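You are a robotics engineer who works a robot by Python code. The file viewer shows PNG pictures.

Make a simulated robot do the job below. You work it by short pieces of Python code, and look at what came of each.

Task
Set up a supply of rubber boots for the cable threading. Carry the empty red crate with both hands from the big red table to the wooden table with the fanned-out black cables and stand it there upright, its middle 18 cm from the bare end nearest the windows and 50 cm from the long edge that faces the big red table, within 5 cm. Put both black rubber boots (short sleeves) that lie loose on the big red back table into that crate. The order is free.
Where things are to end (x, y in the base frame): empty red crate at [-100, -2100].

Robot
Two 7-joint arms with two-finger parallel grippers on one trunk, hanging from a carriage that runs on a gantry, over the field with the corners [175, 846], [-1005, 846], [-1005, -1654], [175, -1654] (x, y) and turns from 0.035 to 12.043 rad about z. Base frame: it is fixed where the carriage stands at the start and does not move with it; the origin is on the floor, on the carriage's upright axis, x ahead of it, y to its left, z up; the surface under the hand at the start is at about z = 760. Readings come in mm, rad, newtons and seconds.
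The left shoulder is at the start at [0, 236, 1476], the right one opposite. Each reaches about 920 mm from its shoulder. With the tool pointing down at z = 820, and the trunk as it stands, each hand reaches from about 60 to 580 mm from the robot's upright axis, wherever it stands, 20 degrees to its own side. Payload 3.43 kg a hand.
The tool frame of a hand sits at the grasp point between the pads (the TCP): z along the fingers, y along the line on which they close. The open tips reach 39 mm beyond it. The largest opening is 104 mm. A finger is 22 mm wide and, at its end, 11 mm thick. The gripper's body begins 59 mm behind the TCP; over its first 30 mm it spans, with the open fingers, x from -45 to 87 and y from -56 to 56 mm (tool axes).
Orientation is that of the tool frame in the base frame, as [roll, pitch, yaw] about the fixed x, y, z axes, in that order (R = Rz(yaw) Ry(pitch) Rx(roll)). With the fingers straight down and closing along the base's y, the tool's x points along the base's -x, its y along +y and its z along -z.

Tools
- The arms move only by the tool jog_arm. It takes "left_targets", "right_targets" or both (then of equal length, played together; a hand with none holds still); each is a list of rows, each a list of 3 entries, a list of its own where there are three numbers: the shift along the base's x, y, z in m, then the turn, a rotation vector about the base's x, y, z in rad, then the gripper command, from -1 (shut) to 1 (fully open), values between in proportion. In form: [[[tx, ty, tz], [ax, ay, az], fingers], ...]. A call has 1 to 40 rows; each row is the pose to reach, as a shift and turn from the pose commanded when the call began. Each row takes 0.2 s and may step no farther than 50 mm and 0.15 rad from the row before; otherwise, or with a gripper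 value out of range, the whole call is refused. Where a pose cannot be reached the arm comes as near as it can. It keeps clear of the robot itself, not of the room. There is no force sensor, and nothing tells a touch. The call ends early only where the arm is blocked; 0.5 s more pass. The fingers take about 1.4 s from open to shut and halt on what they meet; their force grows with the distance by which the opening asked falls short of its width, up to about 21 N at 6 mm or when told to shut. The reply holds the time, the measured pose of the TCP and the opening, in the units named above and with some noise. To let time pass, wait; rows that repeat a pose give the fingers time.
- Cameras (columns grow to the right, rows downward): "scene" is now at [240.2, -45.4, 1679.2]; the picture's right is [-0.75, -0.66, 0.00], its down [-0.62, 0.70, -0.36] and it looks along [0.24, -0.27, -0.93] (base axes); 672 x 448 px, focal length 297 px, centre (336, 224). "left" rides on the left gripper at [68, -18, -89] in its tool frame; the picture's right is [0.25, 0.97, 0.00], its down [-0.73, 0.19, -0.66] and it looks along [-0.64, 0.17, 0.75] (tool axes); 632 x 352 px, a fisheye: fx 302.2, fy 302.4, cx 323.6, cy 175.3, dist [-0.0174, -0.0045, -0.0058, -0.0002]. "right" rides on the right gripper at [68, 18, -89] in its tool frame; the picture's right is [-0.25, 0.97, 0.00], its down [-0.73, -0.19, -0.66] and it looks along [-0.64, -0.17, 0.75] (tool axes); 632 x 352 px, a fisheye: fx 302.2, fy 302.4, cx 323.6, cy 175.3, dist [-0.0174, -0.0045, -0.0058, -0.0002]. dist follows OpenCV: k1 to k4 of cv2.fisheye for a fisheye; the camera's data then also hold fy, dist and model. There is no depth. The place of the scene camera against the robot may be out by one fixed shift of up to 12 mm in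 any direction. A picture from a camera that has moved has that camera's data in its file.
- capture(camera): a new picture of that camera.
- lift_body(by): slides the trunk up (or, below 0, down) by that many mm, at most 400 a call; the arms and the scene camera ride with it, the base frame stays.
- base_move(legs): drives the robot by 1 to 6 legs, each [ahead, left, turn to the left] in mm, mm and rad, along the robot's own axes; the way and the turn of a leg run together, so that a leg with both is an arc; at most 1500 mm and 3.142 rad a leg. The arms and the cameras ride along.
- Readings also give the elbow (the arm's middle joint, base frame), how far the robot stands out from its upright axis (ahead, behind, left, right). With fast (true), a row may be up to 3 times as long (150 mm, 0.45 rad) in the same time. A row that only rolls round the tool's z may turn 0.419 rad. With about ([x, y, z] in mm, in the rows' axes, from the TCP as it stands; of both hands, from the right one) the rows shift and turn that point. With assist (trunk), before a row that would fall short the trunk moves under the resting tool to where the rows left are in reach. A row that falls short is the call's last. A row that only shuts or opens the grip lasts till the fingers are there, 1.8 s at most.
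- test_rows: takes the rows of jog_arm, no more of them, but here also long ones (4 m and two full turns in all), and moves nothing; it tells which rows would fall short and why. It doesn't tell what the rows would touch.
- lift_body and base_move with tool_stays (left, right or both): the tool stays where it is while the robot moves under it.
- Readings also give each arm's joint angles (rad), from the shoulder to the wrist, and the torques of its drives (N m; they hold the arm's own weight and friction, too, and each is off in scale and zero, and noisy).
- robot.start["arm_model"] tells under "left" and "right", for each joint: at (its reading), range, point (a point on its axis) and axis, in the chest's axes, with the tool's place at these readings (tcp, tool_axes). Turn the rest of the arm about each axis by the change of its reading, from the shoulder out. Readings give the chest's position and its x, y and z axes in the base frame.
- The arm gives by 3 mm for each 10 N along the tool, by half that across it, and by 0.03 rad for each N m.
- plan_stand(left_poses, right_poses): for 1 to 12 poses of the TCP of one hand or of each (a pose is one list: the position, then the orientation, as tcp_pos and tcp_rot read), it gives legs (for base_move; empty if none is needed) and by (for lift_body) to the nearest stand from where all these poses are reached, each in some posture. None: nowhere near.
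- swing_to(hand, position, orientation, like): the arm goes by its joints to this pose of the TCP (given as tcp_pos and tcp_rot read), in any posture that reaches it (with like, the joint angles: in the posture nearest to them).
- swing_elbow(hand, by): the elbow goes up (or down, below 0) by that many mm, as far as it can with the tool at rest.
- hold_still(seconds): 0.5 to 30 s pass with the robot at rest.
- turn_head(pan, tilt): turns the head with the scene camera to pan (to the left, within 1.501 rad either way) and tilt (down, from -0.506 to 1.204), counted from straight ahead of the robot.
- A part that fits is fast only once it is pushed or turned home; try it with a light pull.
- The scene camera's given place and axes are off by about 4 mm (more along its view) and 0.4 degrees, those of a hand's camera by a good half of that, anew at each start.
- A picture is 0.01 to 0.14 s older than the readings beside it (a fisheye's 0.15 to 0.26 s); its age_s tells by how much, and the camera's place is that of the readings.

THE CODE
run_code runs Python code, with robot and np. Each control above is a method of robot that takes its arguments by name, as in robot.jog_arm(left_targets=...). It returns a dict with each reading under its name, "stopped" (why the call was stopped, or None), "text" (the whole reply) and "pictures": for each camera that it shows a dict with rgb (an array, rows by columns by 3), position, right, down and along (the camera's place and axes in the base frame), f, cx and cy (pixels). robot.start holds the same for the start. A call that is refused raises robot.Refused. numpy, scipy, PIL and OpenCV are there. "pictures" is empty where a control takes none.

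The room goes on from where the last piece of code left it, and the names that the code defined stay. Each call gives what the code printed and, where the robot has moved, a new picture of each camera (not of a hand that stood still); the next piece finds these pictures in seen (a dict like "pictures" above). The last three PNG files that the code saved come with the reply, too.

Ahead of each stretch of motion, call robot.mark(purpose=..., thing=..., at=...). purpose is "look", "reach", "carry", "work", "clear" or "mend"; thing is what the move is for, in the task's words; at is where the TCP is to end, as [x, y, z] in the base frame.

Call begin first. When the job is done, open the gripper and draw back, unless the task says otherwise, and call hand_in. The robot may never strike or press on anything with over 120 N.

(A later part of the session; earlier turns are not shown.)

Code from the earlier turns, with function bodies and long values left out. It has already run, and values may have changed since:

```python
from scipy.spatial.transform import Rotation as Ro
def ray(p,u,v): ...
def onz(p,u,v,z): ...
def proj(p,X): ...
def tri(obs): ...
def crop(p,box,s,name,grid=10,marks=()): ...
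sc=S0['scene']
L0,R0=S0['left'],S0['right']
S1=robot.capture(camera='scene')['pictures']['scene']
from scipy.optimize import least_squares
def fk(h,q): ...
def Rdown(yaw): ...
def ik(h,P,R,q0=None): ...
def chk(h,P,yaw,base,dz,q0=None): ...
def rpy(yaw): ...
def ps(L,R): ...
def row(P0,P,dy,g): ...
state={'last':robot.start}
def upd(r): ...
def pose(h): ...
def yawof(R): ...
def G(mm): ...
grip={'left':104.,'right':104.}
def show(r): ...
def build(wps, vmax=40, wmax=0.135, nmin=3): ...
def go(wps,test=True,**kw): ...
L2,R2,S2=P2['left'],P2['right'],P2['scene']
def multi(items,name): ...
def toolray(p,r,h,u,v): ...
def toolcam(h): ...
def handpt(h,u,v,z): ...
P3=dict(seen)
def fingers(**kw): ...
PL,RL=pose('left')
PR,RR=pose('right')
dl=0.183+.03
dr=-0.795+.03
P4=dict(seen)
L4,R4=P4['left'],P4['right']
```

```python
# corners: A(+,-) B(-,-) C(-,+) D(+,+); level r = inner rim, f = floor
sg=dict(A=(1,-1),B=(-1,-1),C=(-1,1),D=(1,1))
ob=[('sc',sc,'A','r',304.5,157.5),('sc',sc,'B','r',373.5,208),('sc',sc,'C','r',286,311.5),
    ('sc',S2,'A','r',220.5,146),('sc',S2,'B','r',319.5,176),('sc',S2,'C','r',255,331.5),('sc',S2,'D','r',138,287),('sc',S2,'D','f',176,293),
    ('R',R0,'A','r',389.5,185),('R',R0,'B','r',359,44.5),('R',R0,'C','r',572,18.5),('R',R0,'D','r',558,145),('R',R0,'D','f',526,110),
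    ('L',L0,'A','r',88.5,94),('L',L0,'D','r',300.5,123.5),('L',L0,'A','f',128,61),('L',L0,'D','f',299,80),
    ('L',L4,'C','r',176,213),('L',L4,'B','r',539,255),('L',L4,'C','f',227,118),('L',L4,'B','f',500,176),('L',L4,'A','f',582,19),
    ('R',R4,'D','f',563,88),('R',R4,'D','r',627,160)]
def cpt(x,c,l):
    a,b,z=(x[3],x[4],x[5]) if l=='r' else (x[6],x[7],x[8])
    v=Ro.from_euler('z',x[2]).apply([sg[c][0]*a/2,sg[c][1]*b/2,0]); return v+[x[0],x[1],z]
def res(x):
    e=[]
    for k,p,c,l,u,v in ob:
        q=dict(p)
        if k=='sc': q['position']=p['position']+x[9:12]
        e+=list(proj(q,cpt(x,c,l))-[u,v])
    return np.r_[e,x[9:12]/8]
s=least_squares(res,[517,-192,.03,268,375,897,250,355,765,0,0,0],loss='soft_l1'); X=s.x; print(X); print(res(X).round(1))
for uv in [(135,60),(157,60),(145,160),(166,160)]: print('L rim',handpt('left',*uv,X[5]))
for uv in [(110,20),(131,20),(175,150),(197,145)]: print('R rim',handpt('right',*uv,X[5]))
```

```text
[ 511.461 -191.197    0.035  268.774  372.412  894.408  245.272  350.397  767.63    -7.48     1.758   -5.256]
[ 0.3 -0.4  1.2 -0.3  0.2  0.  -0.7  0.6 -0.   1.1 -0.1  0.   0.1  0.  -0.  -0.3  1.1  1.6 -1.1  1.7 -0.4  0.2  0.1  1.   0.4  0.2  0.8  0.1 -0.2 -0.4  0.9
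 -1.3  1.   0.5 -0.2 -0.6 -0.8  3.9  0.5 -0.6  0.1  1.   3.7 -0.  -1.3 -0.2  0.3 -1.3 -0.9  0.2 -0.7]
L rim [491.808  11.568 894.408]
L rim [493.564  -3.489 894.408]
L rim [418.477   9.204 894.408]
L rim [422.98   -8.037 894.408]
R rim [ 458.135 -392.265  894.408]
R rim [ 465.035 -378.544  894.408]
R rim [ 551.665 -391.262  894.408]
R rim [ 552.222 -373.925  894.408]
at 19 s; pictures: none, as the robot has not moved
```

```python
r=go({'left':[((490,-97,797),0,0)],'right':[((538,-286,797),0,0)]},vmax=28)
if r and not r['stopped']:
    robot.mark(purpose='clear',thing='black rubber boots',at=[538,-286,797])
    r=fingers(left=34,right=34)
```

```text
rows 8
stopped None
time_s 21.5
left_tcp_pos [489.3, -96.9, 796.3]
left_tcp_rot [3.141, -0.002, 0.023]
left_finger_gap 15.0
right_tcp_pos [539.6, -285.6, 796.9]
right_tcp_rot [3.135, 0.003, -3.105]
right_finger_gap 14.6
robot x, y, heading [3.7, 0.0, 0.001]
chest position [-0.5, 0.5, 1347.8]
left_joint angles [-0.597, 0.559, 0.34, 0.426, 2.674, 1.576, 0.154]
right_joint angles [0.094, 0.394, 0.066, 1.052, 2.573, 1.826, 2.436]
left_joint torques [-0.61, 22.47, 14.57, 9.18, 0.21, -0.14, 0.1]
right_joint torques [0.88, 18.52, 14.63, 8.56, 0.12, -0.09, 0.16]
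stopped None
time_s 22.5
left_tcp_pos [489.5, -97.3, 796.6]
left_tcp_rot [-3.141, -0.002, 0.032]
left_finger_gap 34.4
right_tcp_pos [540.0, -286.0, 796.7]
right_tcp_rot [3.135, 0.003, -3.105]
right_finger_gap 34.4
robot x, y, heading [3.7, 0.0, 0.001]
chest position [-0.4, 0.4, 1347.8]
left_joint angles [-0.597, 0.559, 0.339, 0.428, 2.674, 1.576, 0.162]
right_joint angles [0.094, 0.396, 0.065, 1.049, 2.573, 1.826, 2.436]
left_joint torques [-0.58, 21.74, 14.27, 8.81, 0.11, -0.04, 0.05]
right_joint torques [0.96, 18.12, 14.67, 9.19, 0.07, 0.04, 0.15]
at 23 s; pictures: scene, right, left
```

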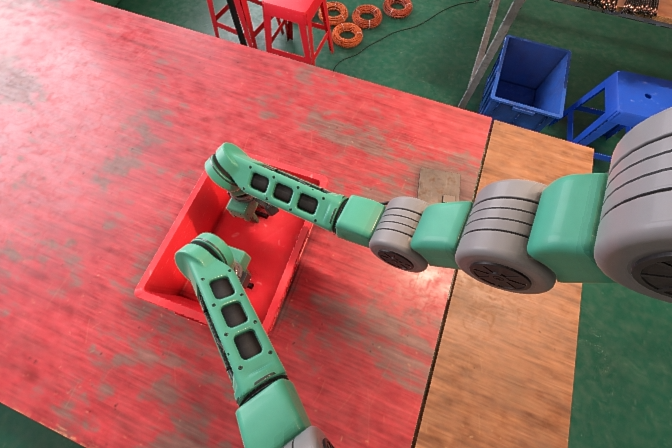

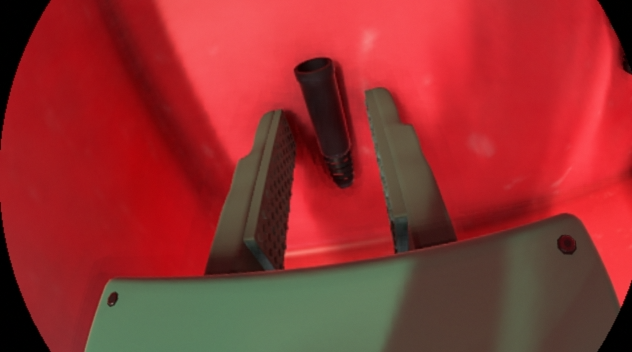

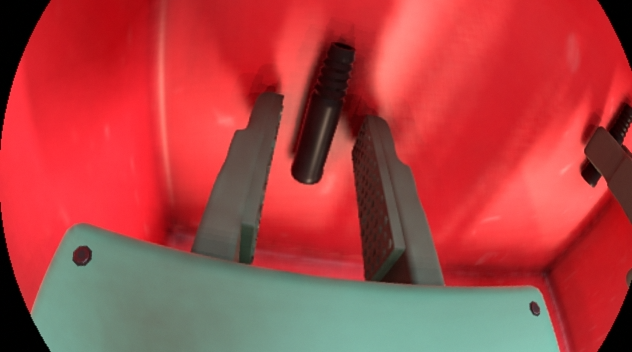

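```python
cc=X[:2].copy(); cy=X[2]
def cl(x,y): return cc+Ro.from_euler('z',cy).apply([x,y,0])[:2]
gl,gr=cl(0,193),cl(0,-193); print(gl,gr)
robot.mark(purpose='reach',thing='empty red crate',at=[float(gr[0]),float(gr[1]),880])
r=go({'left':[((491,-94,875),0,40),((496,-62,950),0,56),((gl[0],gl[1],945),0.005,56)],
      'right':[((538,-289,875),0,40),((529,-321,950),0,56),((gr[0],gr[1],945),0,56)]},vmax=35)
def marks(h,p):
    pts=[list(cl(x,s*y))+[X[5]] for x in np.arange(-140,141,20) for y in (186.2,203.2) for s in (1,-1)]
    return [proj(p,q) for q in pts if (np.array(q)-p['position'])@p['along']>0]
```

```text
[504.692   1.684] [ 518.229 -384.078]
rows 10
stopped None
time_s 25.3
left_tcp_pos [505.3, 2.8, 945.2]
left_tcp_rot [-3.141, -0.003, 0.034]
left_finger_gap 55.6
right_tcp_pos [517.9, -385.1, 946.5]
right_tcp_rot [3.137, 0.003, -3.105]
right_finger_gap 55.6
robot x, y, heading [3.7, 0.0, 0.001]
chest position [-0.4, 0.4, 1347.8]
left_joint angles [-0.435, 0.127, 0.895, 0.71, 2.395, 2.149, -0.279]
right_joint angles [0.281, 0.276, 0.339, 1.262, 2.241, 2.395, 1.92]
left_joint torques [-0.65, 19.39, 15.22, 9.39, 0.21, -0.04, 0.12]
right_joint torques [0.9, 17.01, 15.41, 9.08, -0.14, -0.05, 0.21]
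at 25 s; pictures: scene, right, left
```

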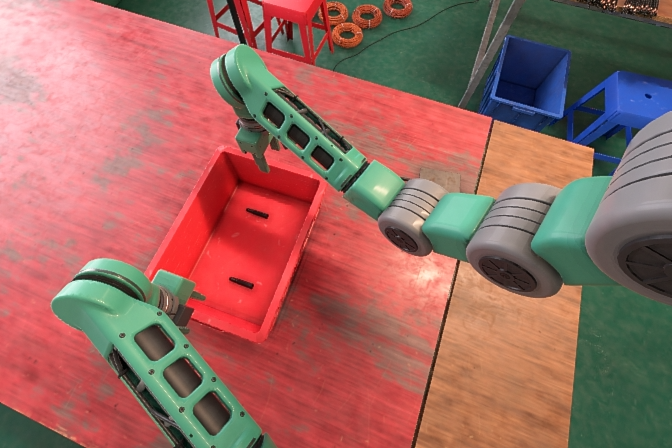

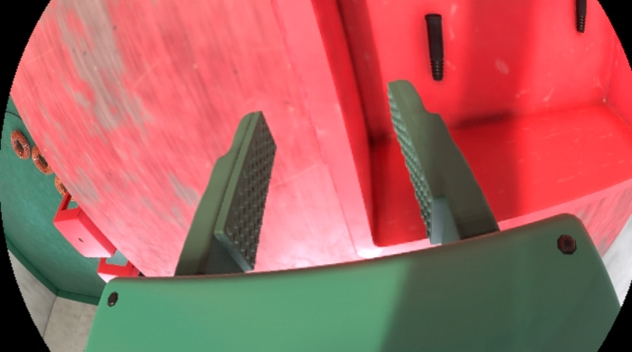

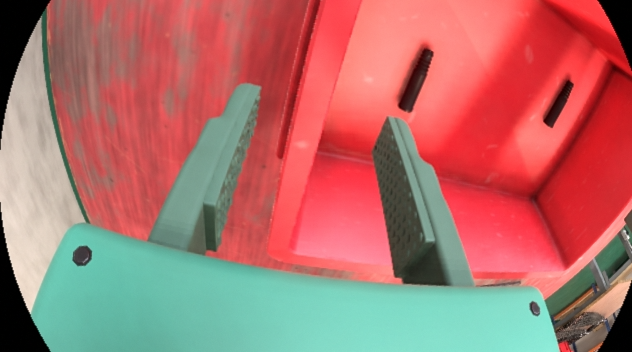

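```python
P5=dict(seen); L5,R5=P5['left'],P5['right']
crop(L5,(230,0,420,280),3,'c1.png',marks=marks('left',L5));crop(R5,(230,0,420,280),3,'c2.png',marks=marks('right',R5))
for h,pts in (('left',[(301,80),(336,80),(283,170),(311,170),(307,5),(279,155)]),('right',[(296,80),(335,80),(325,180),(360,180),(272,10),(291,100)])):
    P,R=pose(h)
    for uv in pts: print(h,uv,R.T@(handpt(h,*uv,X[5])-P))
```

```text
left (301, 80) [  8.588 -12.165  50.825]
left (336, 80) [12.926  4.637 50.828]
left (283, 170) [-51.19  -10.434  50.645]
left (311, 170) [-46.871   6.074  50.648]
left (307, 5) [ 46.431 -18.153  50.942]
left (279, 155) [-40.486 -14.677  50.679]
right (296, 80) [ 12.508 -12.881  51.996]
right (335, 80) [ 7.423  5.971 52.098]
right (325, 180) [-56.471 -15.647  52.19 ]
right (360, 180) [-62.174   5.764  52.306]
right (272, 10) [ 50.495 -13.004  51.881]
right (291, 100) [  2.285 -18.778  52.   ]
at 25 s; pictures: c1.png, c2.png
```

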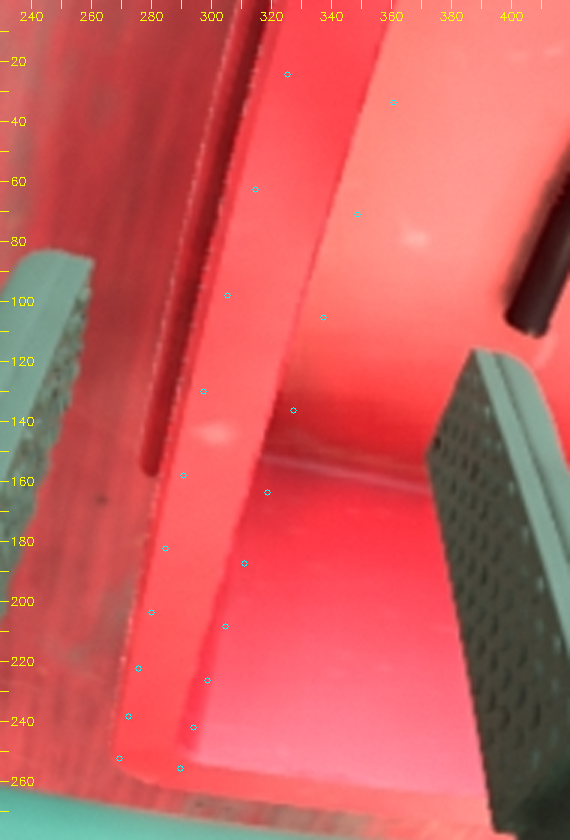

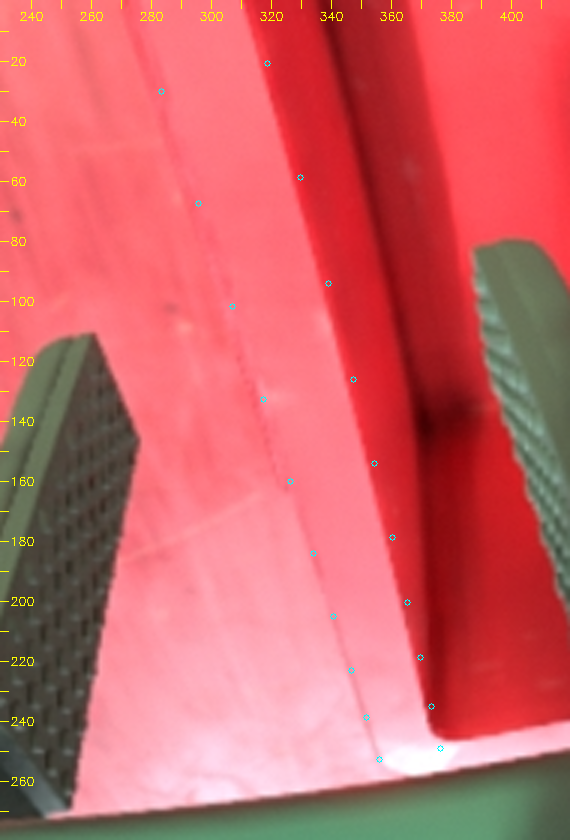

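```python
S2c=dict(S2); S2c['position']=S2['position']+X[9:12]
def loc(p): 
    v=Ro.from_euler('z',-cy).apply(np.array(p)-[cc[0],cc[1],0]); return v
a=tri([(S2c,219,330.5),(L5,277,156)]);b=tri([(S2c,169,312),(L0,328,73)]); print(loc(a[0]),a[1],loc(b[0]),b[1])
for z in (890,880,870,860,850,840): print(z,loc(handpt('left',277,156,z)),loc(onz(L0,328,73,z)))
crop(S2,(150,290,250,345),10,'c1.png'); crop(P3['right'],(30,200,230,352),5,'c2.png'); crop(R2,(60,140,230,290),5,'c3.png')
```

```text
[-57.947 210.612 872.023] [0.5461899194055626, 0.5461899194055791] [ 54.643 210.035 879.79 ] [0.7478715586941487, 0.7478715586941493]
890 [-44.151 209.873 890.   ] [ 50.673 208.226 890.   ]
880 [-52.   209.86 880.  ] [ 54.509 209.262 880.   ]
870 [-59.848 209.846 870.   ] [ 58.345 210.297 870.   ]
860 [-67.697 209.833 860.   ] [ 62.181 211.333 860.   ]
850 [-75.546 209.82  850.   ] [ 66.017 212.368 850.   ]
840 [-83.395 209.806 840.   ] [ 69.853 213.404 840.   ]
at 25 s; pictures: c1.png, c2.png, c3.png
```

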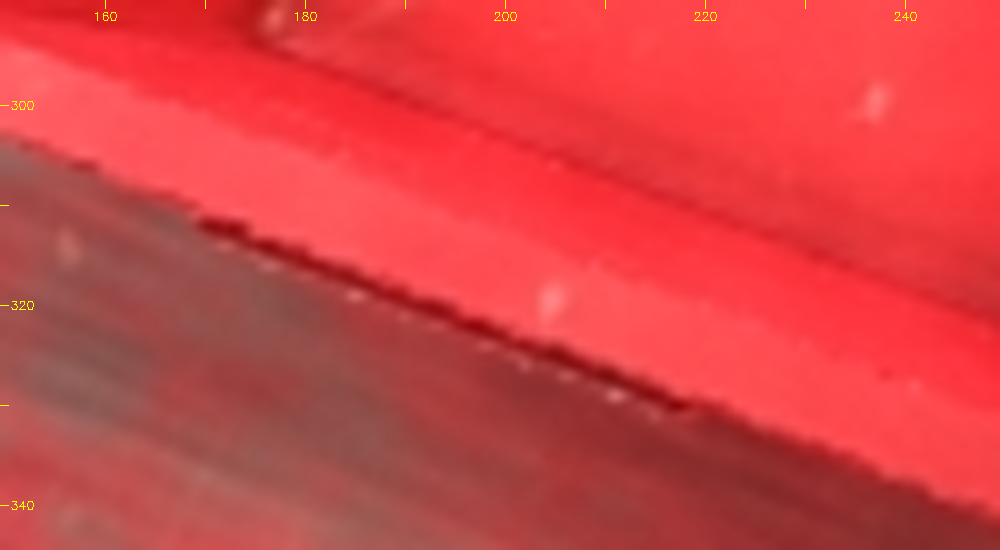

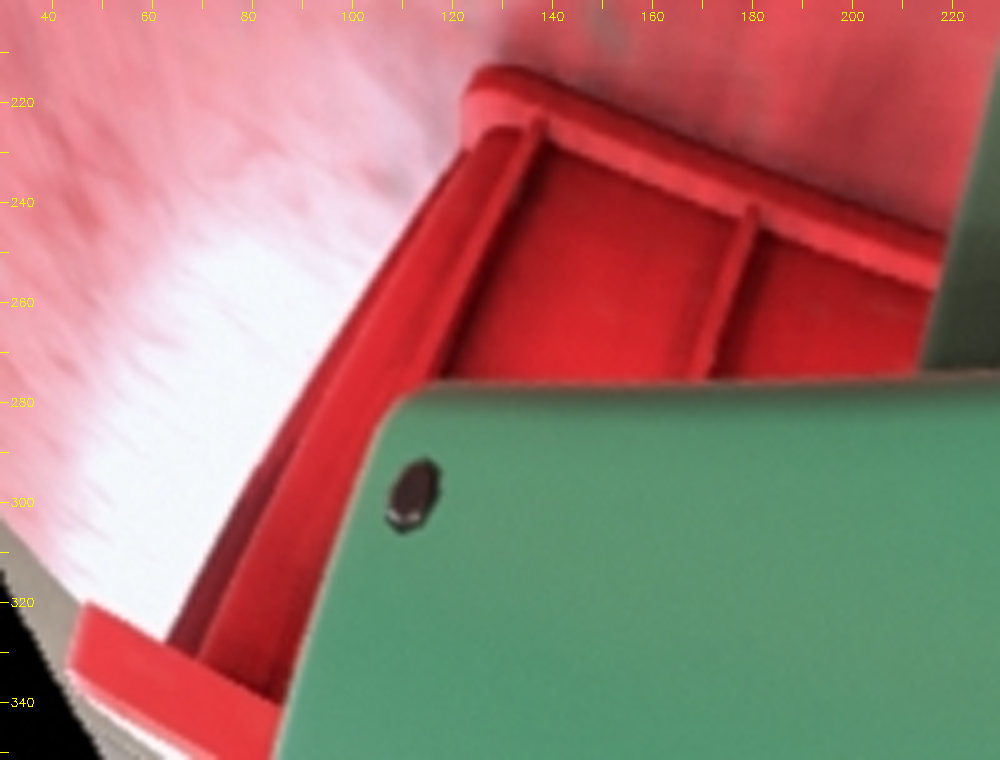

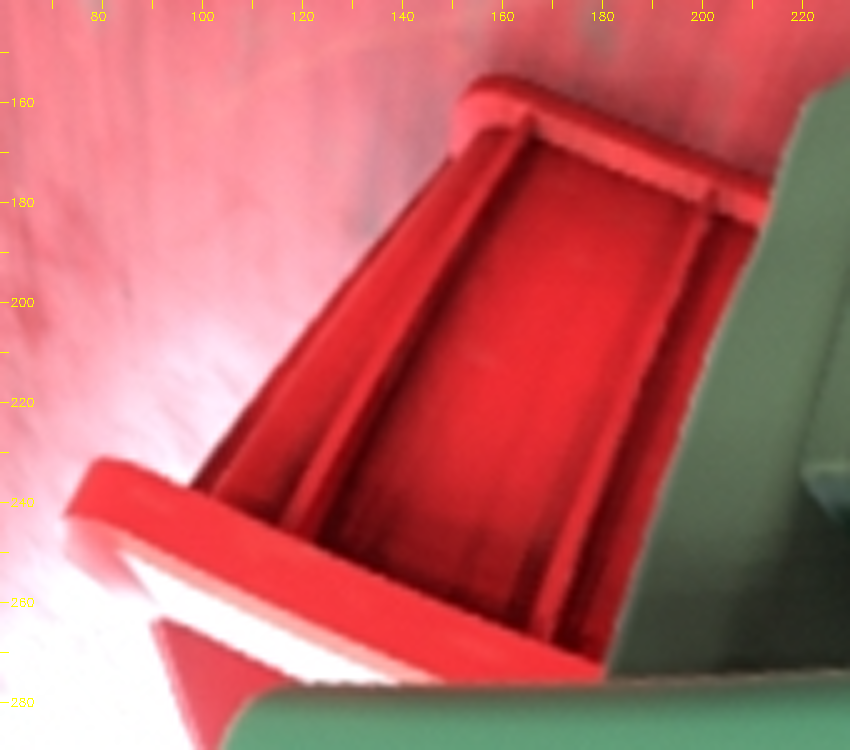

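```python
PL,_=pose('left');PR,_=pose('right')
r=go({'left':[((PL[0]-.3,PL[1]+2.7,880),0,56)],'right':[((PR[0]+.3,PR[1]-2.7,880),0,56)]},vmax=22)
if r and not r['stopped']:
    r=fingers(left=0,right=0)
```

```text
rows 4
stopped None
time_s 26.5
left_tcp_pos [505.8, 4.2, 879.8]
left_tcp_rot [-3.14, -0.001, 0.033]
left_finger_gap 55.6
right_tcp_pos [517.4, -386.5, 878.5]
right_tcp_rot [3.137, 0.002, -3.105]
right_finger_gap 55.6
robot x, y, heading [3.7, 0.0, 0.001]
chest position [-0.4, 0.4, 1347.8]
left_joint angles [-0.431, 0.166, 0.745, 0.693, 2.499, 1.96, -0.178]
right_joint angles [0.286, 0.304, 0.215, 1.204, 2.409, 2.135, 2.082]
left_joint torques [-0.21, 18.36, 15.2, 10.51, 0.14, -0.05, 0.08]
right_joint torques [0.06, 17.19, 14.96, 9.12, 0.07, -0.14, 0.11]
stopped None
time_s 27.7
left_tcp_pos [504.8, 5.6, 879.7]
left_tcp_rot [-3.14, -0.002, 0.035]
left_finger_gap 26.5
right_tcp_pos [517.0, -387.9, 876.8]
right_tcp_rot [3.139, 0.0, -3.104]
right_finger_gap 26.2
robot x, y, heading [3.7, 0.0, 0.001]
chest position [-0.5, 0.3, 1347.8]
left_joint angles [-0.428, 0.164, 0.747, 0.695, 2.499, 1.96, -0.178]
right_joint angles [0.288, 0.304, 0.213, 1.203, 2.409, 2.131, 2.082]
left_joint torques [-2.54, 19.13, 15.12, 9.53, 0.89, 0.13, 0.03]
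right_joint torques [-1.49, 18.16, 15.27, 9.31, 1.03, 0.72, 0.14]
at 28 s; pictures: scene, right, left
```

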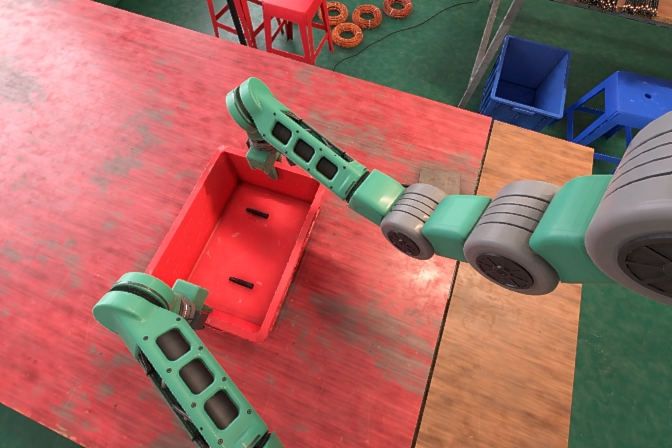

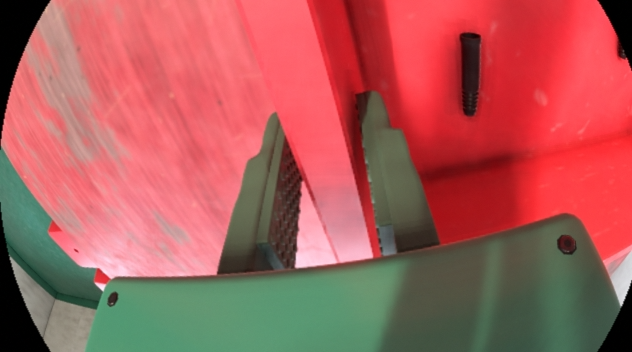

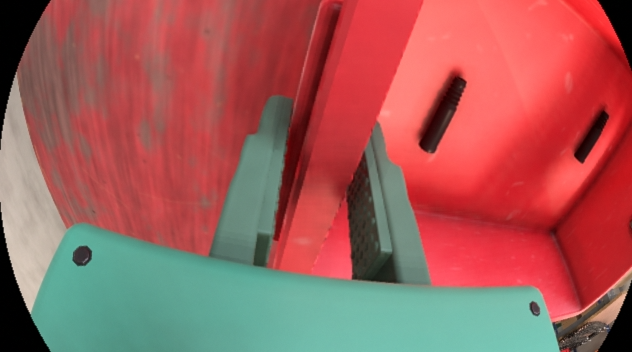

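```python
P6=dict(seen)
def both(ds,**kw):
    PL,_=pose('left');PR,_=pose('right')
    return go({'left':[(PL+np.array(d),0,grip['left']) for d in ds],'right':[(PR+np.array(d),0,grip['right']) for d in ds]},**kw)
GL,_=pose('left');GR,_=pose('right'); print('grip mid',(GL+GR)/2)
robot.mark(purpose='carry',thing='red crate',at=[-75,-2297,878])
r=both([(0,0,75)],vmax=18)
```

```text
grip mid [ 510.9  -191.15  878.25]
rows 6
stopped None
time_s 29.4
left_tcp_pos [503.9, 7.1, 953.3]
left_tcp_rot [3.141, -0.001, 0.033]
left_finger_gap 26.5
right_tcp_pos [516.1, -388.9, 950.4]
right_tcp_rot [3.137, 0.0, -3.107]
right_finger_gap 26.2
robot x, y, heading [3.7, 0.0, 0.001]
chest position [-0.7, 0.5, 1347.8]
left_joint angles [-0.428, 0.122, 0.904, 0.728, 2.375, 2.185, -0.307]
right_joint angles [0.288, 0.279, 0.349, 1.26, 2.222, 2.419, 1.894]
left_joint torques [-3.23, 20.63, 17.82, 10.97, 0.79, 0.36, -0.03]
right_joint torques [-0.86, 19.64, 16.58, 9.72, 0.93, 0.71, 0.13]
at 29 s; pictures: scene, right, left
```

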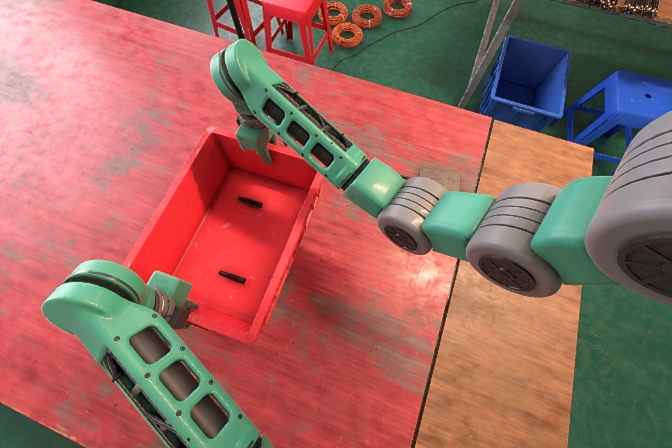

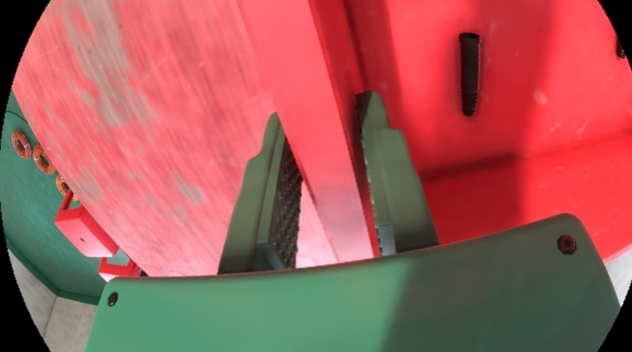

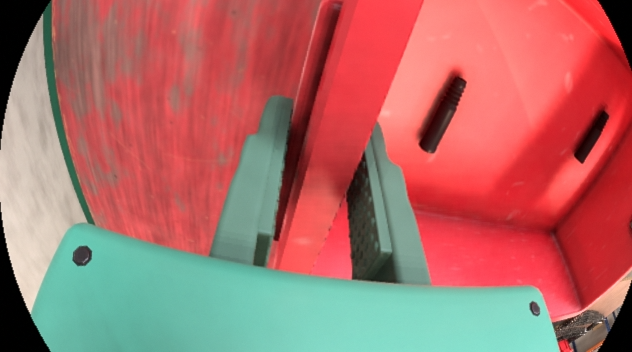

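```python
r=both([(-70,-95,28),(-186,-255,35)],vmax=30)
if r and not r['stopped']:
    r=upd(robot.base_move(legs=[[-290,-1190,0]])); show(r); print(r['text'][:300])
```

```text
rows 12
stopped None
time_s 32.3
left_tcp_pos [319.8, -246.9, 986.7]
left_tcp_rot [3.14, 0.0, 0.036]
left_finger_gap 26.5
right_tcp_pos [330.5, -641.9, 985.9]
right_tcp_rot [3.133, 0.001, -3.105]
right_finger_gap 26.2
robot x, y, heading [3.7, 0.0, 0.001]
chest position [-0.6, 0.8, 1347.8]
left_joint angles [-0.988, 0.279, 0.798, 0.737, 2.316, 2.278, 0.199]
right_joint angles [0.89, 0.175, 0.545, 1.243, 2.094, 2.585, 1.166]
left_joint torques [-2.97, 22.82, 17.45, 11.99, 0.81, 0.07, 0.04]
right_joint torques [-1.22, 17.96, 16.42, 9.24, 0.74, 0.76, 0.27]
stopped None
time_s 38.6
left_tcp_pos [18.9, -1423.5, 987.1]
left_tcp_rot [3.14, 0.001, 0.027]
left_finger_gap 26.5
right_tcp_pos [24.9, -1816.9, 986.5]
right_tcp_rot [3.136, 0.0, -3.117]
right_finger_gap 26.2
robot x, y, heading [-297.2, -1172.2, -0.011]
chest position [-298.2, -1171.7, 1348.6]
left_joint angles [-0.988, 0.278, 0.796, 0.737, 2.318, 2.276, 0.201]
right_joint angles [0.89, 0.175, 0.543, 1.244, 2.096, 2.581, 1.169]
left_joint torques [-2.68, 23.97, 17.05, 11.44, 0.79, -0.11, -0.11]
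right_joint torques [-1.15, 17.11, 16.46, 9.65, 0.55, 0.96, 0.26]
time_s: 38.6
left_tcp_pos: [18.9, -1423.5, 987.1]
left_tcp_rot: [3.14, 0.001, 0.027]
left_finger_gap: 26.5
left_joint angles: [-0.988, 0.278, 0.796, 0.737, 2.318, 2.276, 0.201]
left_joint torques: [-2.68, 23.97, 17.05, 11.44, 0.79, -0.11, -0.11]
left_elbow: [-183.7, -1105.6, 1151.3]
right_tcp_pos: [
at 39 s; pictures: scene, right, left
```

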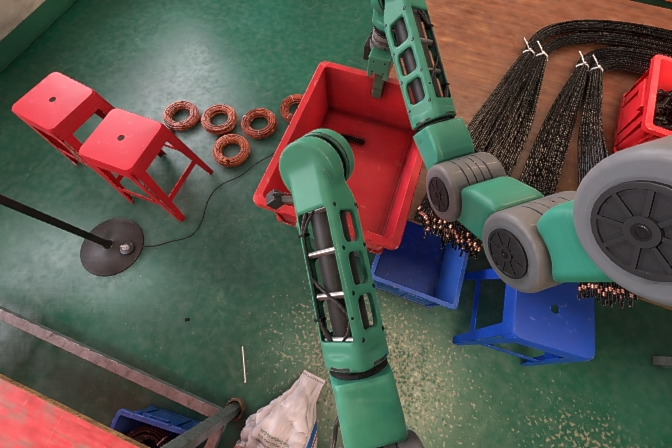

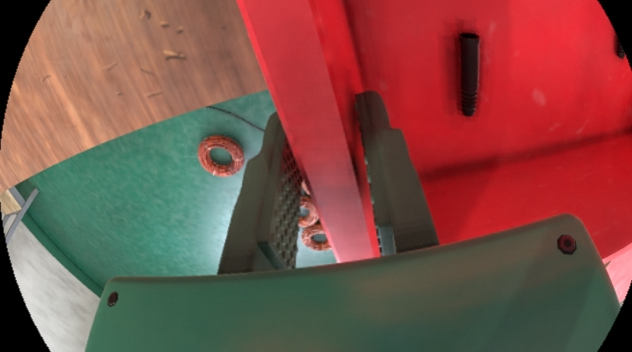

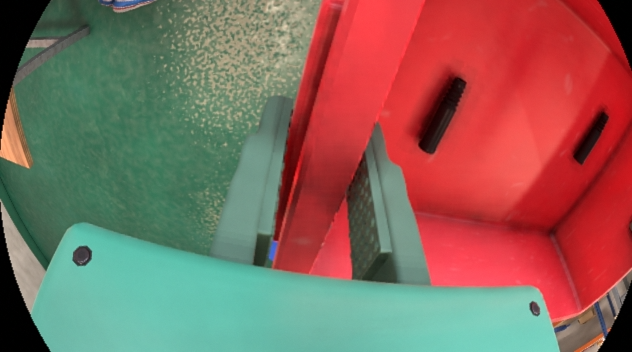

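```python
P7=dict(seen); S7=dict(P7['scene']); R7=P7['right']
S7['position']=S7['position']+X[9:12]
S1c=dict(S1); S1c['position']=S1['position']+X[9:12]
def outline(c,yaw,a=277,b=381,z=760):
    Rz=Ro.from_euler('z',yaw); pts=[]
    for t in np.linspace(-1,1,9):
        for p in ((t*a/2,b/2),(t*a/2,-b/2),(a/2,t*b/2),(-a/2,t*b/2)): pts.append(Rz.apply([*p,0])+[c[0],c[1],z])
    return pts
crop(S7,(400,0,640,270),4,'c1.png',marks=[proj(S7,p) for p in outline((-85,-2100),0)])
crop(R7,(0,0,300,200),4,'c2.png')
for uv in [(270,90),(206,106),(120,136),(60,162),(15,184)]: print('edge',handpt('right',*uv,760))
for uv in [(468,127),(485,103),(500,80),(515,60),(524,48)]: print('cable',onz(S7,*uv,760),onz(S7,*uv,775))
print('tie',tri([(S7,528,51),(S1c,430.5,156)]),tri([(S7,582,65),(S1c,454,156.5)]))
```

```text
edge [   85.201 -1894.769   760.   ]
edge [   82.522 -1979.144   760.   ]
edge [   81.85 -2137.69   760.  ]
edge [   80.919 -2330.309   760.   ]
edge [   75.597 -2615.351   760.   ]
cable [ -260.266 -1979.508   760.   ] [ -256.902 -1965.175   775.   ]
cable [ -293.971 -2097.893   760.   ] [ -289.964 -2081.301   775.   ]
cable [ -324.484 -2218.307   760.   ] [ -319.895 -2199.416   775.   ]
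cable [ -359.507 -2332.934   760.   ] [ -354.249 -2311.854   775.   ]
cable [ -381.655 -2405.425   760.   ] [ -375.975 -2382.962   775.   ]
tie (array([ -375.714, -2327.092,   806.144]), [3.3585110020506748, 3.3585110020505833]) (array([ -547.075, -2306.894,   816.848]), [3.3455988186785617, 3.3455988186788557])
at 39 s; pictures: c1.png, c2.png
```

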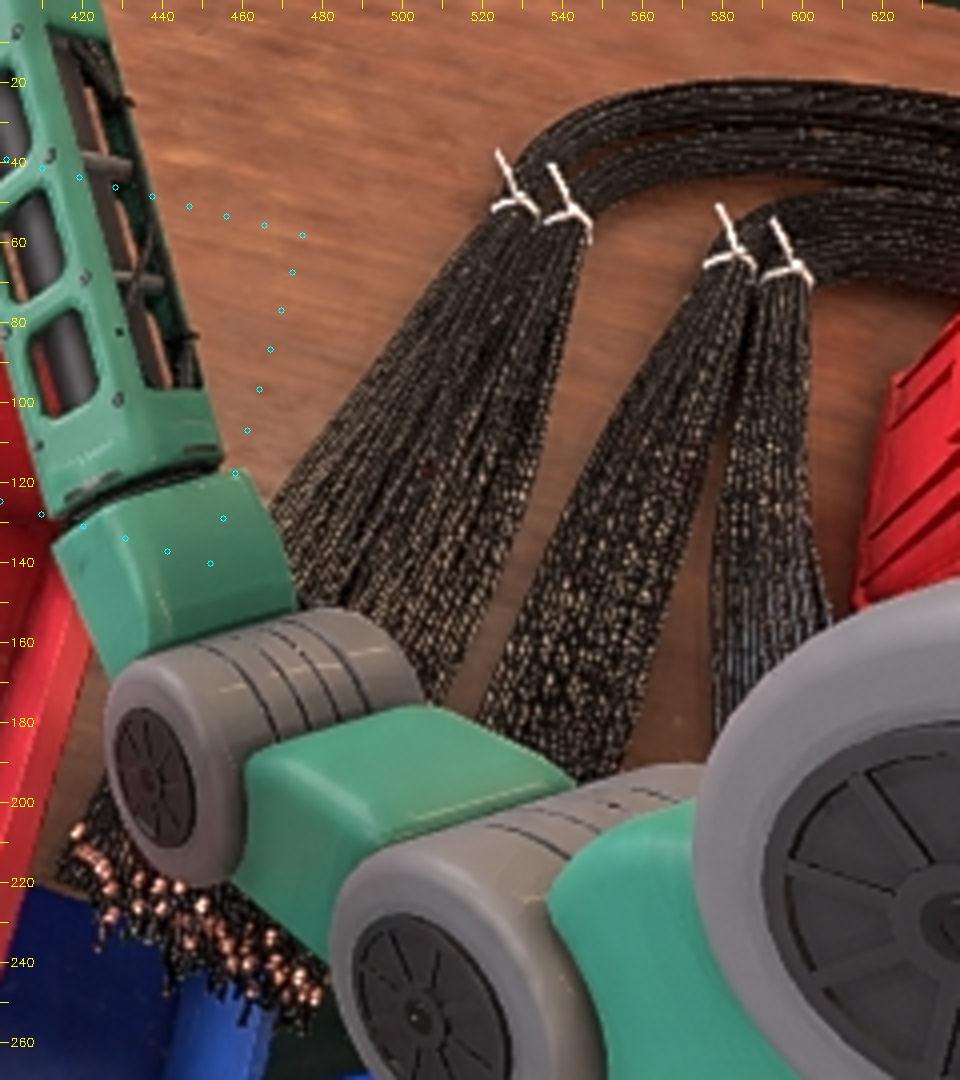

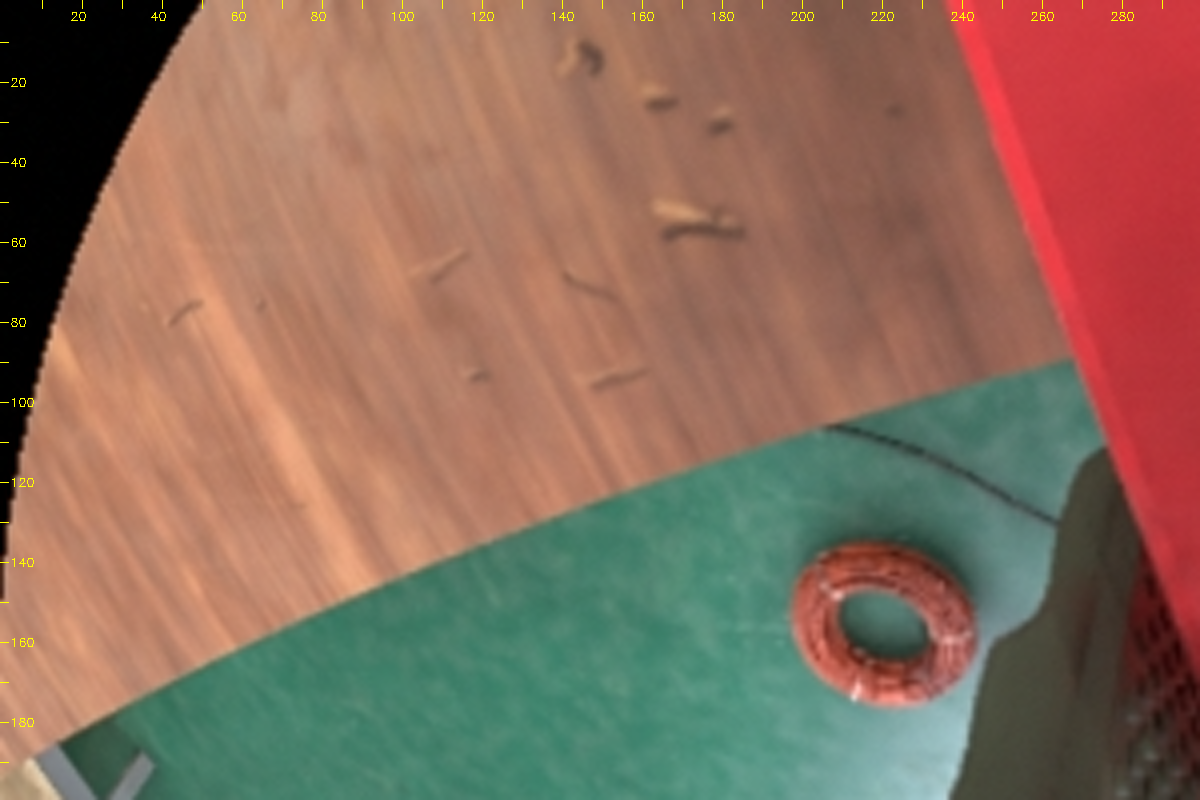

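```python
PL,_=pose('left');PR,_=pose('right'); mid=(PL+PR)/2
hd=state['last']['robot x, y, heading'][2]
d=Ro.from_euler('z',-hd).apply([-88-mid[0],-2100-mid[1],0]); print(d)
r=upd(robot.base_move(legs=[[float(d[0]),float(d[1]),0]])); show(r)
PL,_=pose('left');PR,_=pose('right'); print('mid',(PL+PR)/2,'yaw',np.arctan2(-(PL-PR)[0],(PL-PR)[1]))
```

```text
[-104.616 -480.98     0.   ]
stopped None
time_s 41.6
left_tcp_pos [-89.7, -1902.2, 986.5]
left_tcp_rot [3.14, 0.0, 0.031]
left_finger_gap 26.5
right_tcp_pos [-79.6, -2297.0, 985.2]
right_tcp_rot [3.134, 0.0, -3.115]
right_finger_gap 26.2
robot x, y, heading [-405.0, -1651.3, -0.008]
chest position [-405.4, -1653.0, 1349.4]
left_joint angles [-0.988, 0.278, 0.796, 0.737, 2.318, 2.276, 0.199]
right_joint angles [0.89, 0.175, 0.543, 1.244, 2.096, 2.581, 1.169]
left_joint torques [-3.52, 23.38, 17.55, 11.51, 0.88, -0.08, -0.07]
right_joint torques [-0.7, 17.53, 17.02, 9.56, 0.63, 1.03, 0.23]
mid [  -84.65 -2099.6    985.85] yaw 0.02557699465299342
at 42 s; pictures: scene, right, left
```

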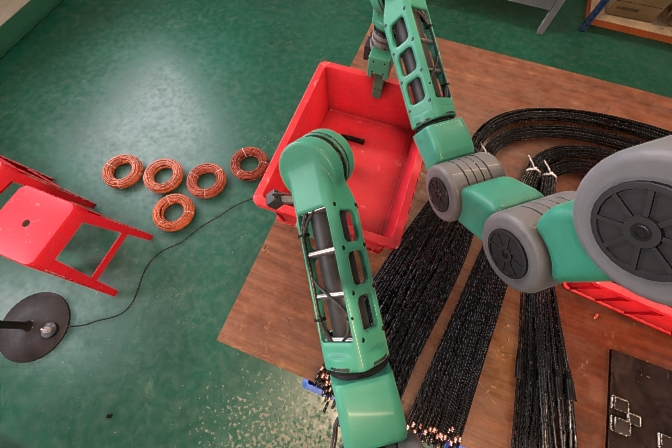

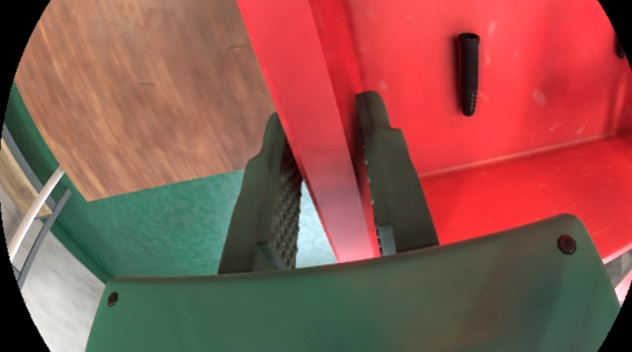

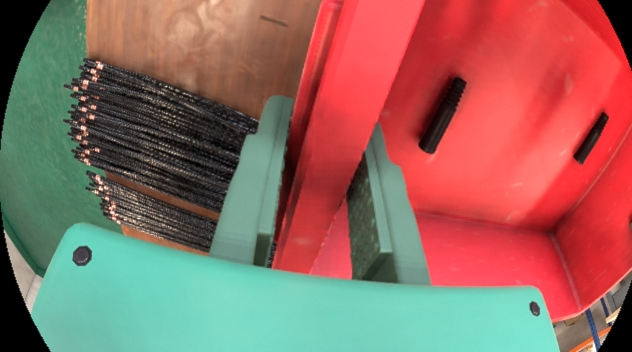

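```python
P8=dict(seen); S8=dict(P8['scene']); L8,R8=P8['left'],P8['right']; S8['position']=S8['position']+X[9:12]
crop(L8,(50,0,320,260),4,'c1.png'); crop(R8,(60,140,270,230),5,'c2.png'); crop(S8,(200,310,260,370),10,'c3.png')
for uv in [(100,62),(150,78),(200,97),(255,119)]: print('cable',handpt('left',*uv,760),handpt('left',*uv,772))
for uv in [(87,20),(86,50),(122,232)]: print('long edge',handpt('left',*uv,760))
for uv in [(87,201),(160,187),(243,168)]: print('end',handpt('right',*uv,760),handpt('right',*uv,740))
print('corner',onz(S8,217.5,340,760),tri([(S8,217.5,340),(S1c,373.5,209)]))
scc=dict(sc);scc['position']=sc['position']+X[9:12]
print(tri([(S8,217.5,340),(scc,609.5,66)]))
```

```text
cable [ -180.353 -1627.416   760.   ] [ -174.308 -1637.169   772.   ]
cable [ -193.283 -1710.887   760.   ] [ -186.746 -1717.466   772.   ]
cable [ -207.073 -1782.218   760.   ] [ -200.012 -1786.083   772.   ]
cable [ -221.581 -1855.338   760.   ] [ -213.968 -1856.422   772.   ]
long edge [ -121.602 -1603.704   760.   ]
long edge [ -164.62  -1601.001   760.   ]
long edge [ -557.243 -1599.885   760.   ]
end [   77.211 -2812.355   760.   ] [   91.476 -2845.983   740.   ]
end [   83.655 -2602.869   760.   ] [   98.33  -2623.168   740.   ]
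end [   81.295 -2448.835   760.   ] [   95.82  -2459.332   740.   ]
corner [   80.665 -1602.854   760.   ] (array([   83.337, -1603.298,   759.449]), [2.4241320201631593, 2.4241320201630887])
(array([   82.65 , -1601.963,   753.693]), [0.19663852398085122, 0.19663852398080486])
at 42 s; pictures: c1.png, c2.png, c3.png
```

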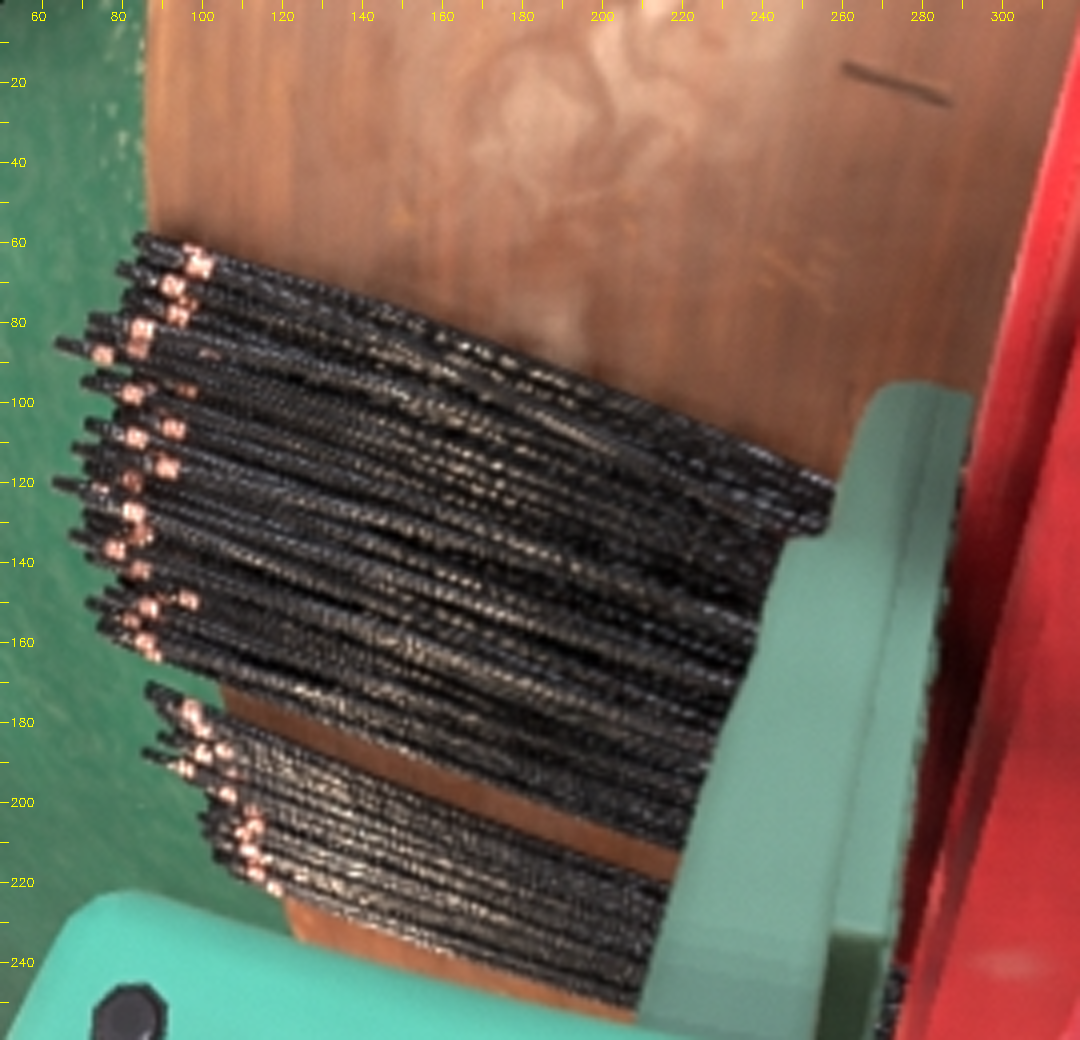

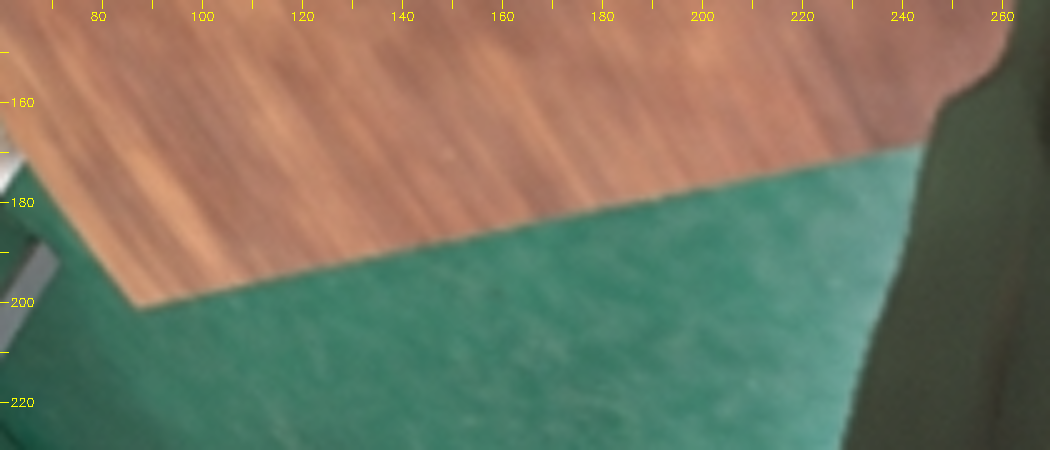

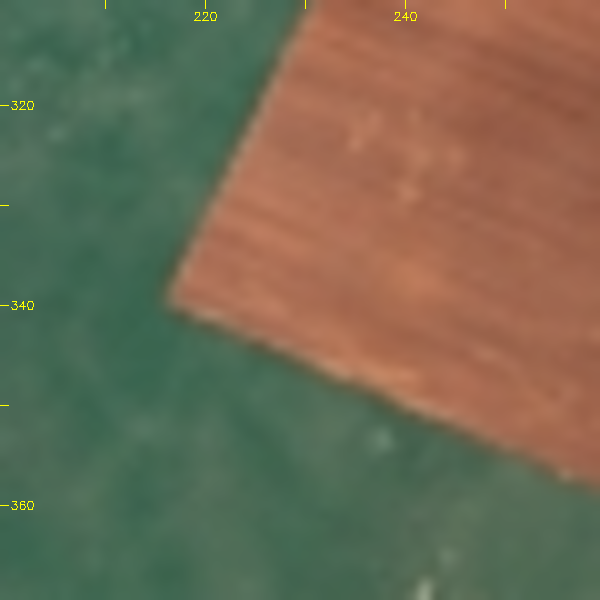

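```python
PL,_=pose('left');PR,_=pose('right'); mid=(PL+PR)/2
tgt=np.array([-86,-2101,877.5]); dyaw=-0.095
def rig(P,f,fz):
    q=Ro.from_euler('z',dyaw*f).apply(P-mid)+mid+(tgt-mid)*np.array([f,f,fz]); return (q,dyaw*f,0)
fs=[(.5,.3),(1,.7),(1,1)]
robot.mark(purpose='carry',thing='red crate',at=[float(v) for v in rig(PR,1,1)[0]])
hd=state['last']['robot x, y, heading'][2]
r=go({'left':[rig(PL,*f) for f in fs],'right':[rig(PR,*f) for f in fs]},vmax=14)
```

```text
rows 10
stopped None
time_s 44.1
left_tcp_pos [-71.2, -1905.1, 880.1]
left_tcp_rot [3.139, 0.0, -0.067]
left_finger_gap 26.5
right_tcp_pos [-99.9, -2299.8, 877.6]
right_tcp_rot [3.137, 0.002, 3.074]
right_finger_gap 26.2
robot x, y, heading [-407.2, -1651.7, -0.011]
chest position [-405.1, -1653.4, 1348.1]
left_joint angles [-0.963, 0.398, 0.518, 0.658, 2.527, 1.913, 0.286]
right_joint angles [0.922, 0.173, 0.311, 1.267, 2.381, 2.18, 1.518]
left_joint torques [-1.61, 22.62, 16.69, 11.49, 0.76, -0.37, 0.16]
right_joint torques [-0.85, 15.59, 15.33, 10.02, 0.47, 0.61, 0.12]
at 44 s; pictures: scene, right, left
```

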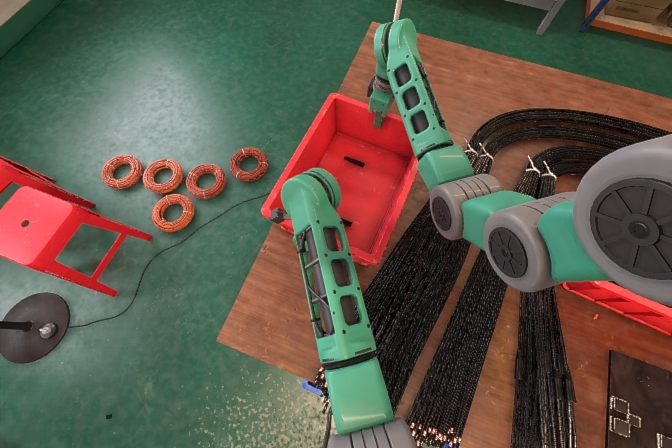

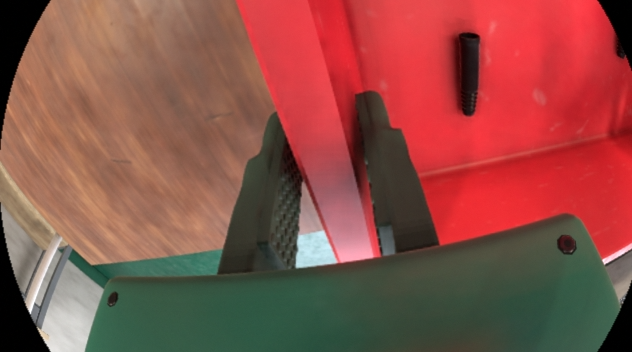

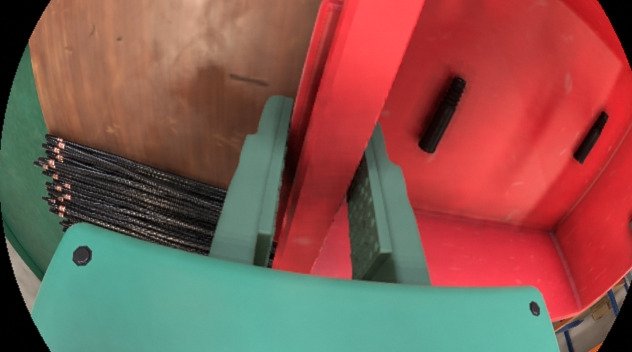

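```python
P9=dict(seen); L9,R9=P9['left'],P9['right']
multi([(L8,(250,0,300,40),10),(L9,(220,60,280,100),10)],'c1.png')
print(tri([(L8,260.5,16),(L9,230.5,76)]),tri([(L8,286.5,25.3),(L9,267.5,84.5)]))
for uv in [(60,139),(140,165),(222,188)]: print('cable',handpt('left',*uv,760),handpt('left',*uv,770))
for uv in [(29,50),(45,130)]: print('long edge',handpt('left',*uv,760))
for uv in [(90,265),(220,251),(300,234)]: print('end',handpt('right',*uv,760))
```

```text
(array([  -94.308, -1836.525,   760.533]), [2.474792530157411, 2.4747925301573273]) (array([  -97.727, -1865.676,   761.41 ]), [2.432032401145193, 2.432032401144434])
cable [ -183.022 -1622.775   760.   ] [ -174.338 -1635.721   770.   ]
cable [ -202.173 -1740.284   760.   ] [ -192.573 -1747.608   770.   ]
cable [ -216.07  -1831.746   760.   ] [ -205.805 -1834.696   770.   ]
long edge [  -70.338 -1600.617   760.   ]
long edge [ -172.7   -1596.437   760.   ]
end [   77.356 -2822.22    760.   ]
end [   84.501 -2500.729   760.   ]
end [   79.942 -2388.87    760.   ]
at 44 s; pictures: c1.png
```

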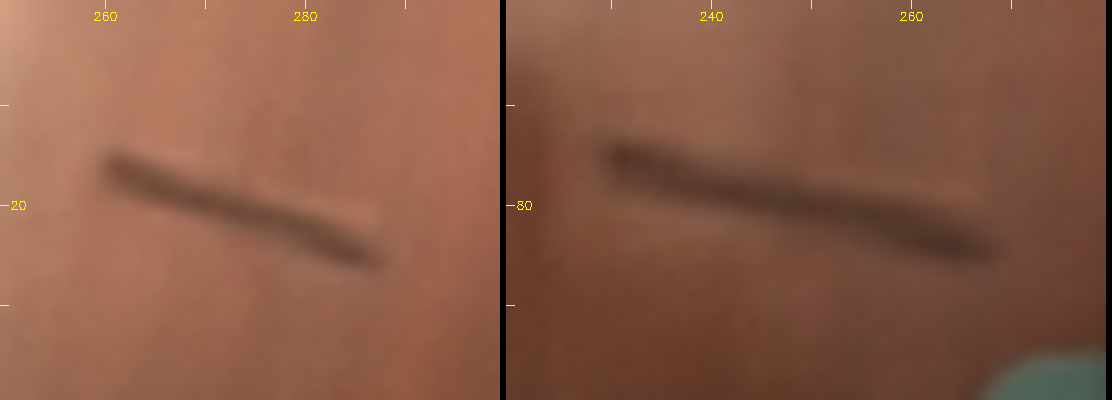

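```python
PL,_=pose('left');PR,_=pose('right')
robot.mark(purpose='clear',thing='red crate',at=[float(PR[0]-70),float(PR[1]+30),1060])
r=fingers(left=58,right=58)
r=go({'left':[(PL+[0,0,85],0,66),(PL+[10,190,180],0,104)],'right':[(PR+[0,0,85],0,66),(PR+[-70,30,182],0,104)]},vmax=35)
```

```text
stopped None
time_s 45.1
left_tcp_pos [-70.3, -1907.4, 882.4]
left_tcp_rot [3.139, -0.001, -0.067]
left_finger_gap 57.9
right_tcp_pos [-99.5, -2298.9, 878.9]
right_tcp_rot [3.137, 0.002, 3.074]
right_finger_gap 58.1
robot x, y, heading [-407.2, -1651.6, -0.011]
chest position [-404.9, -1653.6, 1348.1]
left_joint angles [-0.965, 0.405, 0.518, 0.654, 2.527, 1.915, 0.288]
right_joint angles [0.918, 0.171, 0.312, 1.269, 2.379, 2.183, 1.518]
left_joint torques [-0.69, 21.1, 14.87, 10.21, 0.08, 0.0, 0.05]
right_joint torques [0.78, 16.1, 14.83, 8.81, -0.04, -0.11, 0.2]
rows 13
stopped None
time_s 48.3
left_tcp_pos [-62.4, -1715.7, 1059.1]
left_tcp_rot [-3.137, -0.002, -0.065]
left_finger_gap 101.9
right_tcp_pos [-170.1, -2269.1, 1059.5]
right_tcp_rot [3.141, 0.001, 3.073]
right_finger_gap 102.4
robot x, y, heading [-407.1, -1651.7, -0.011]
chest position [-404.9, -1653.6, 1348.1]
left_joint angles [-0.712, -0.389, 1.417, 0.983, 1.991, 2.7, -0.496]
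right_joint angles [1.005, -0.333, 1.26, 1.14, 1.831, 2.88, 0.885]
left_joint torques [-0.56, 13.85, 14.86, 8.9, 0.01, 0.04, 0.14]
right_joint torques [0.83, 12.78, 16.32, 7.83, -0.07, 0.05, 0.08]
at 48 s; pictures: scene, right, left
```

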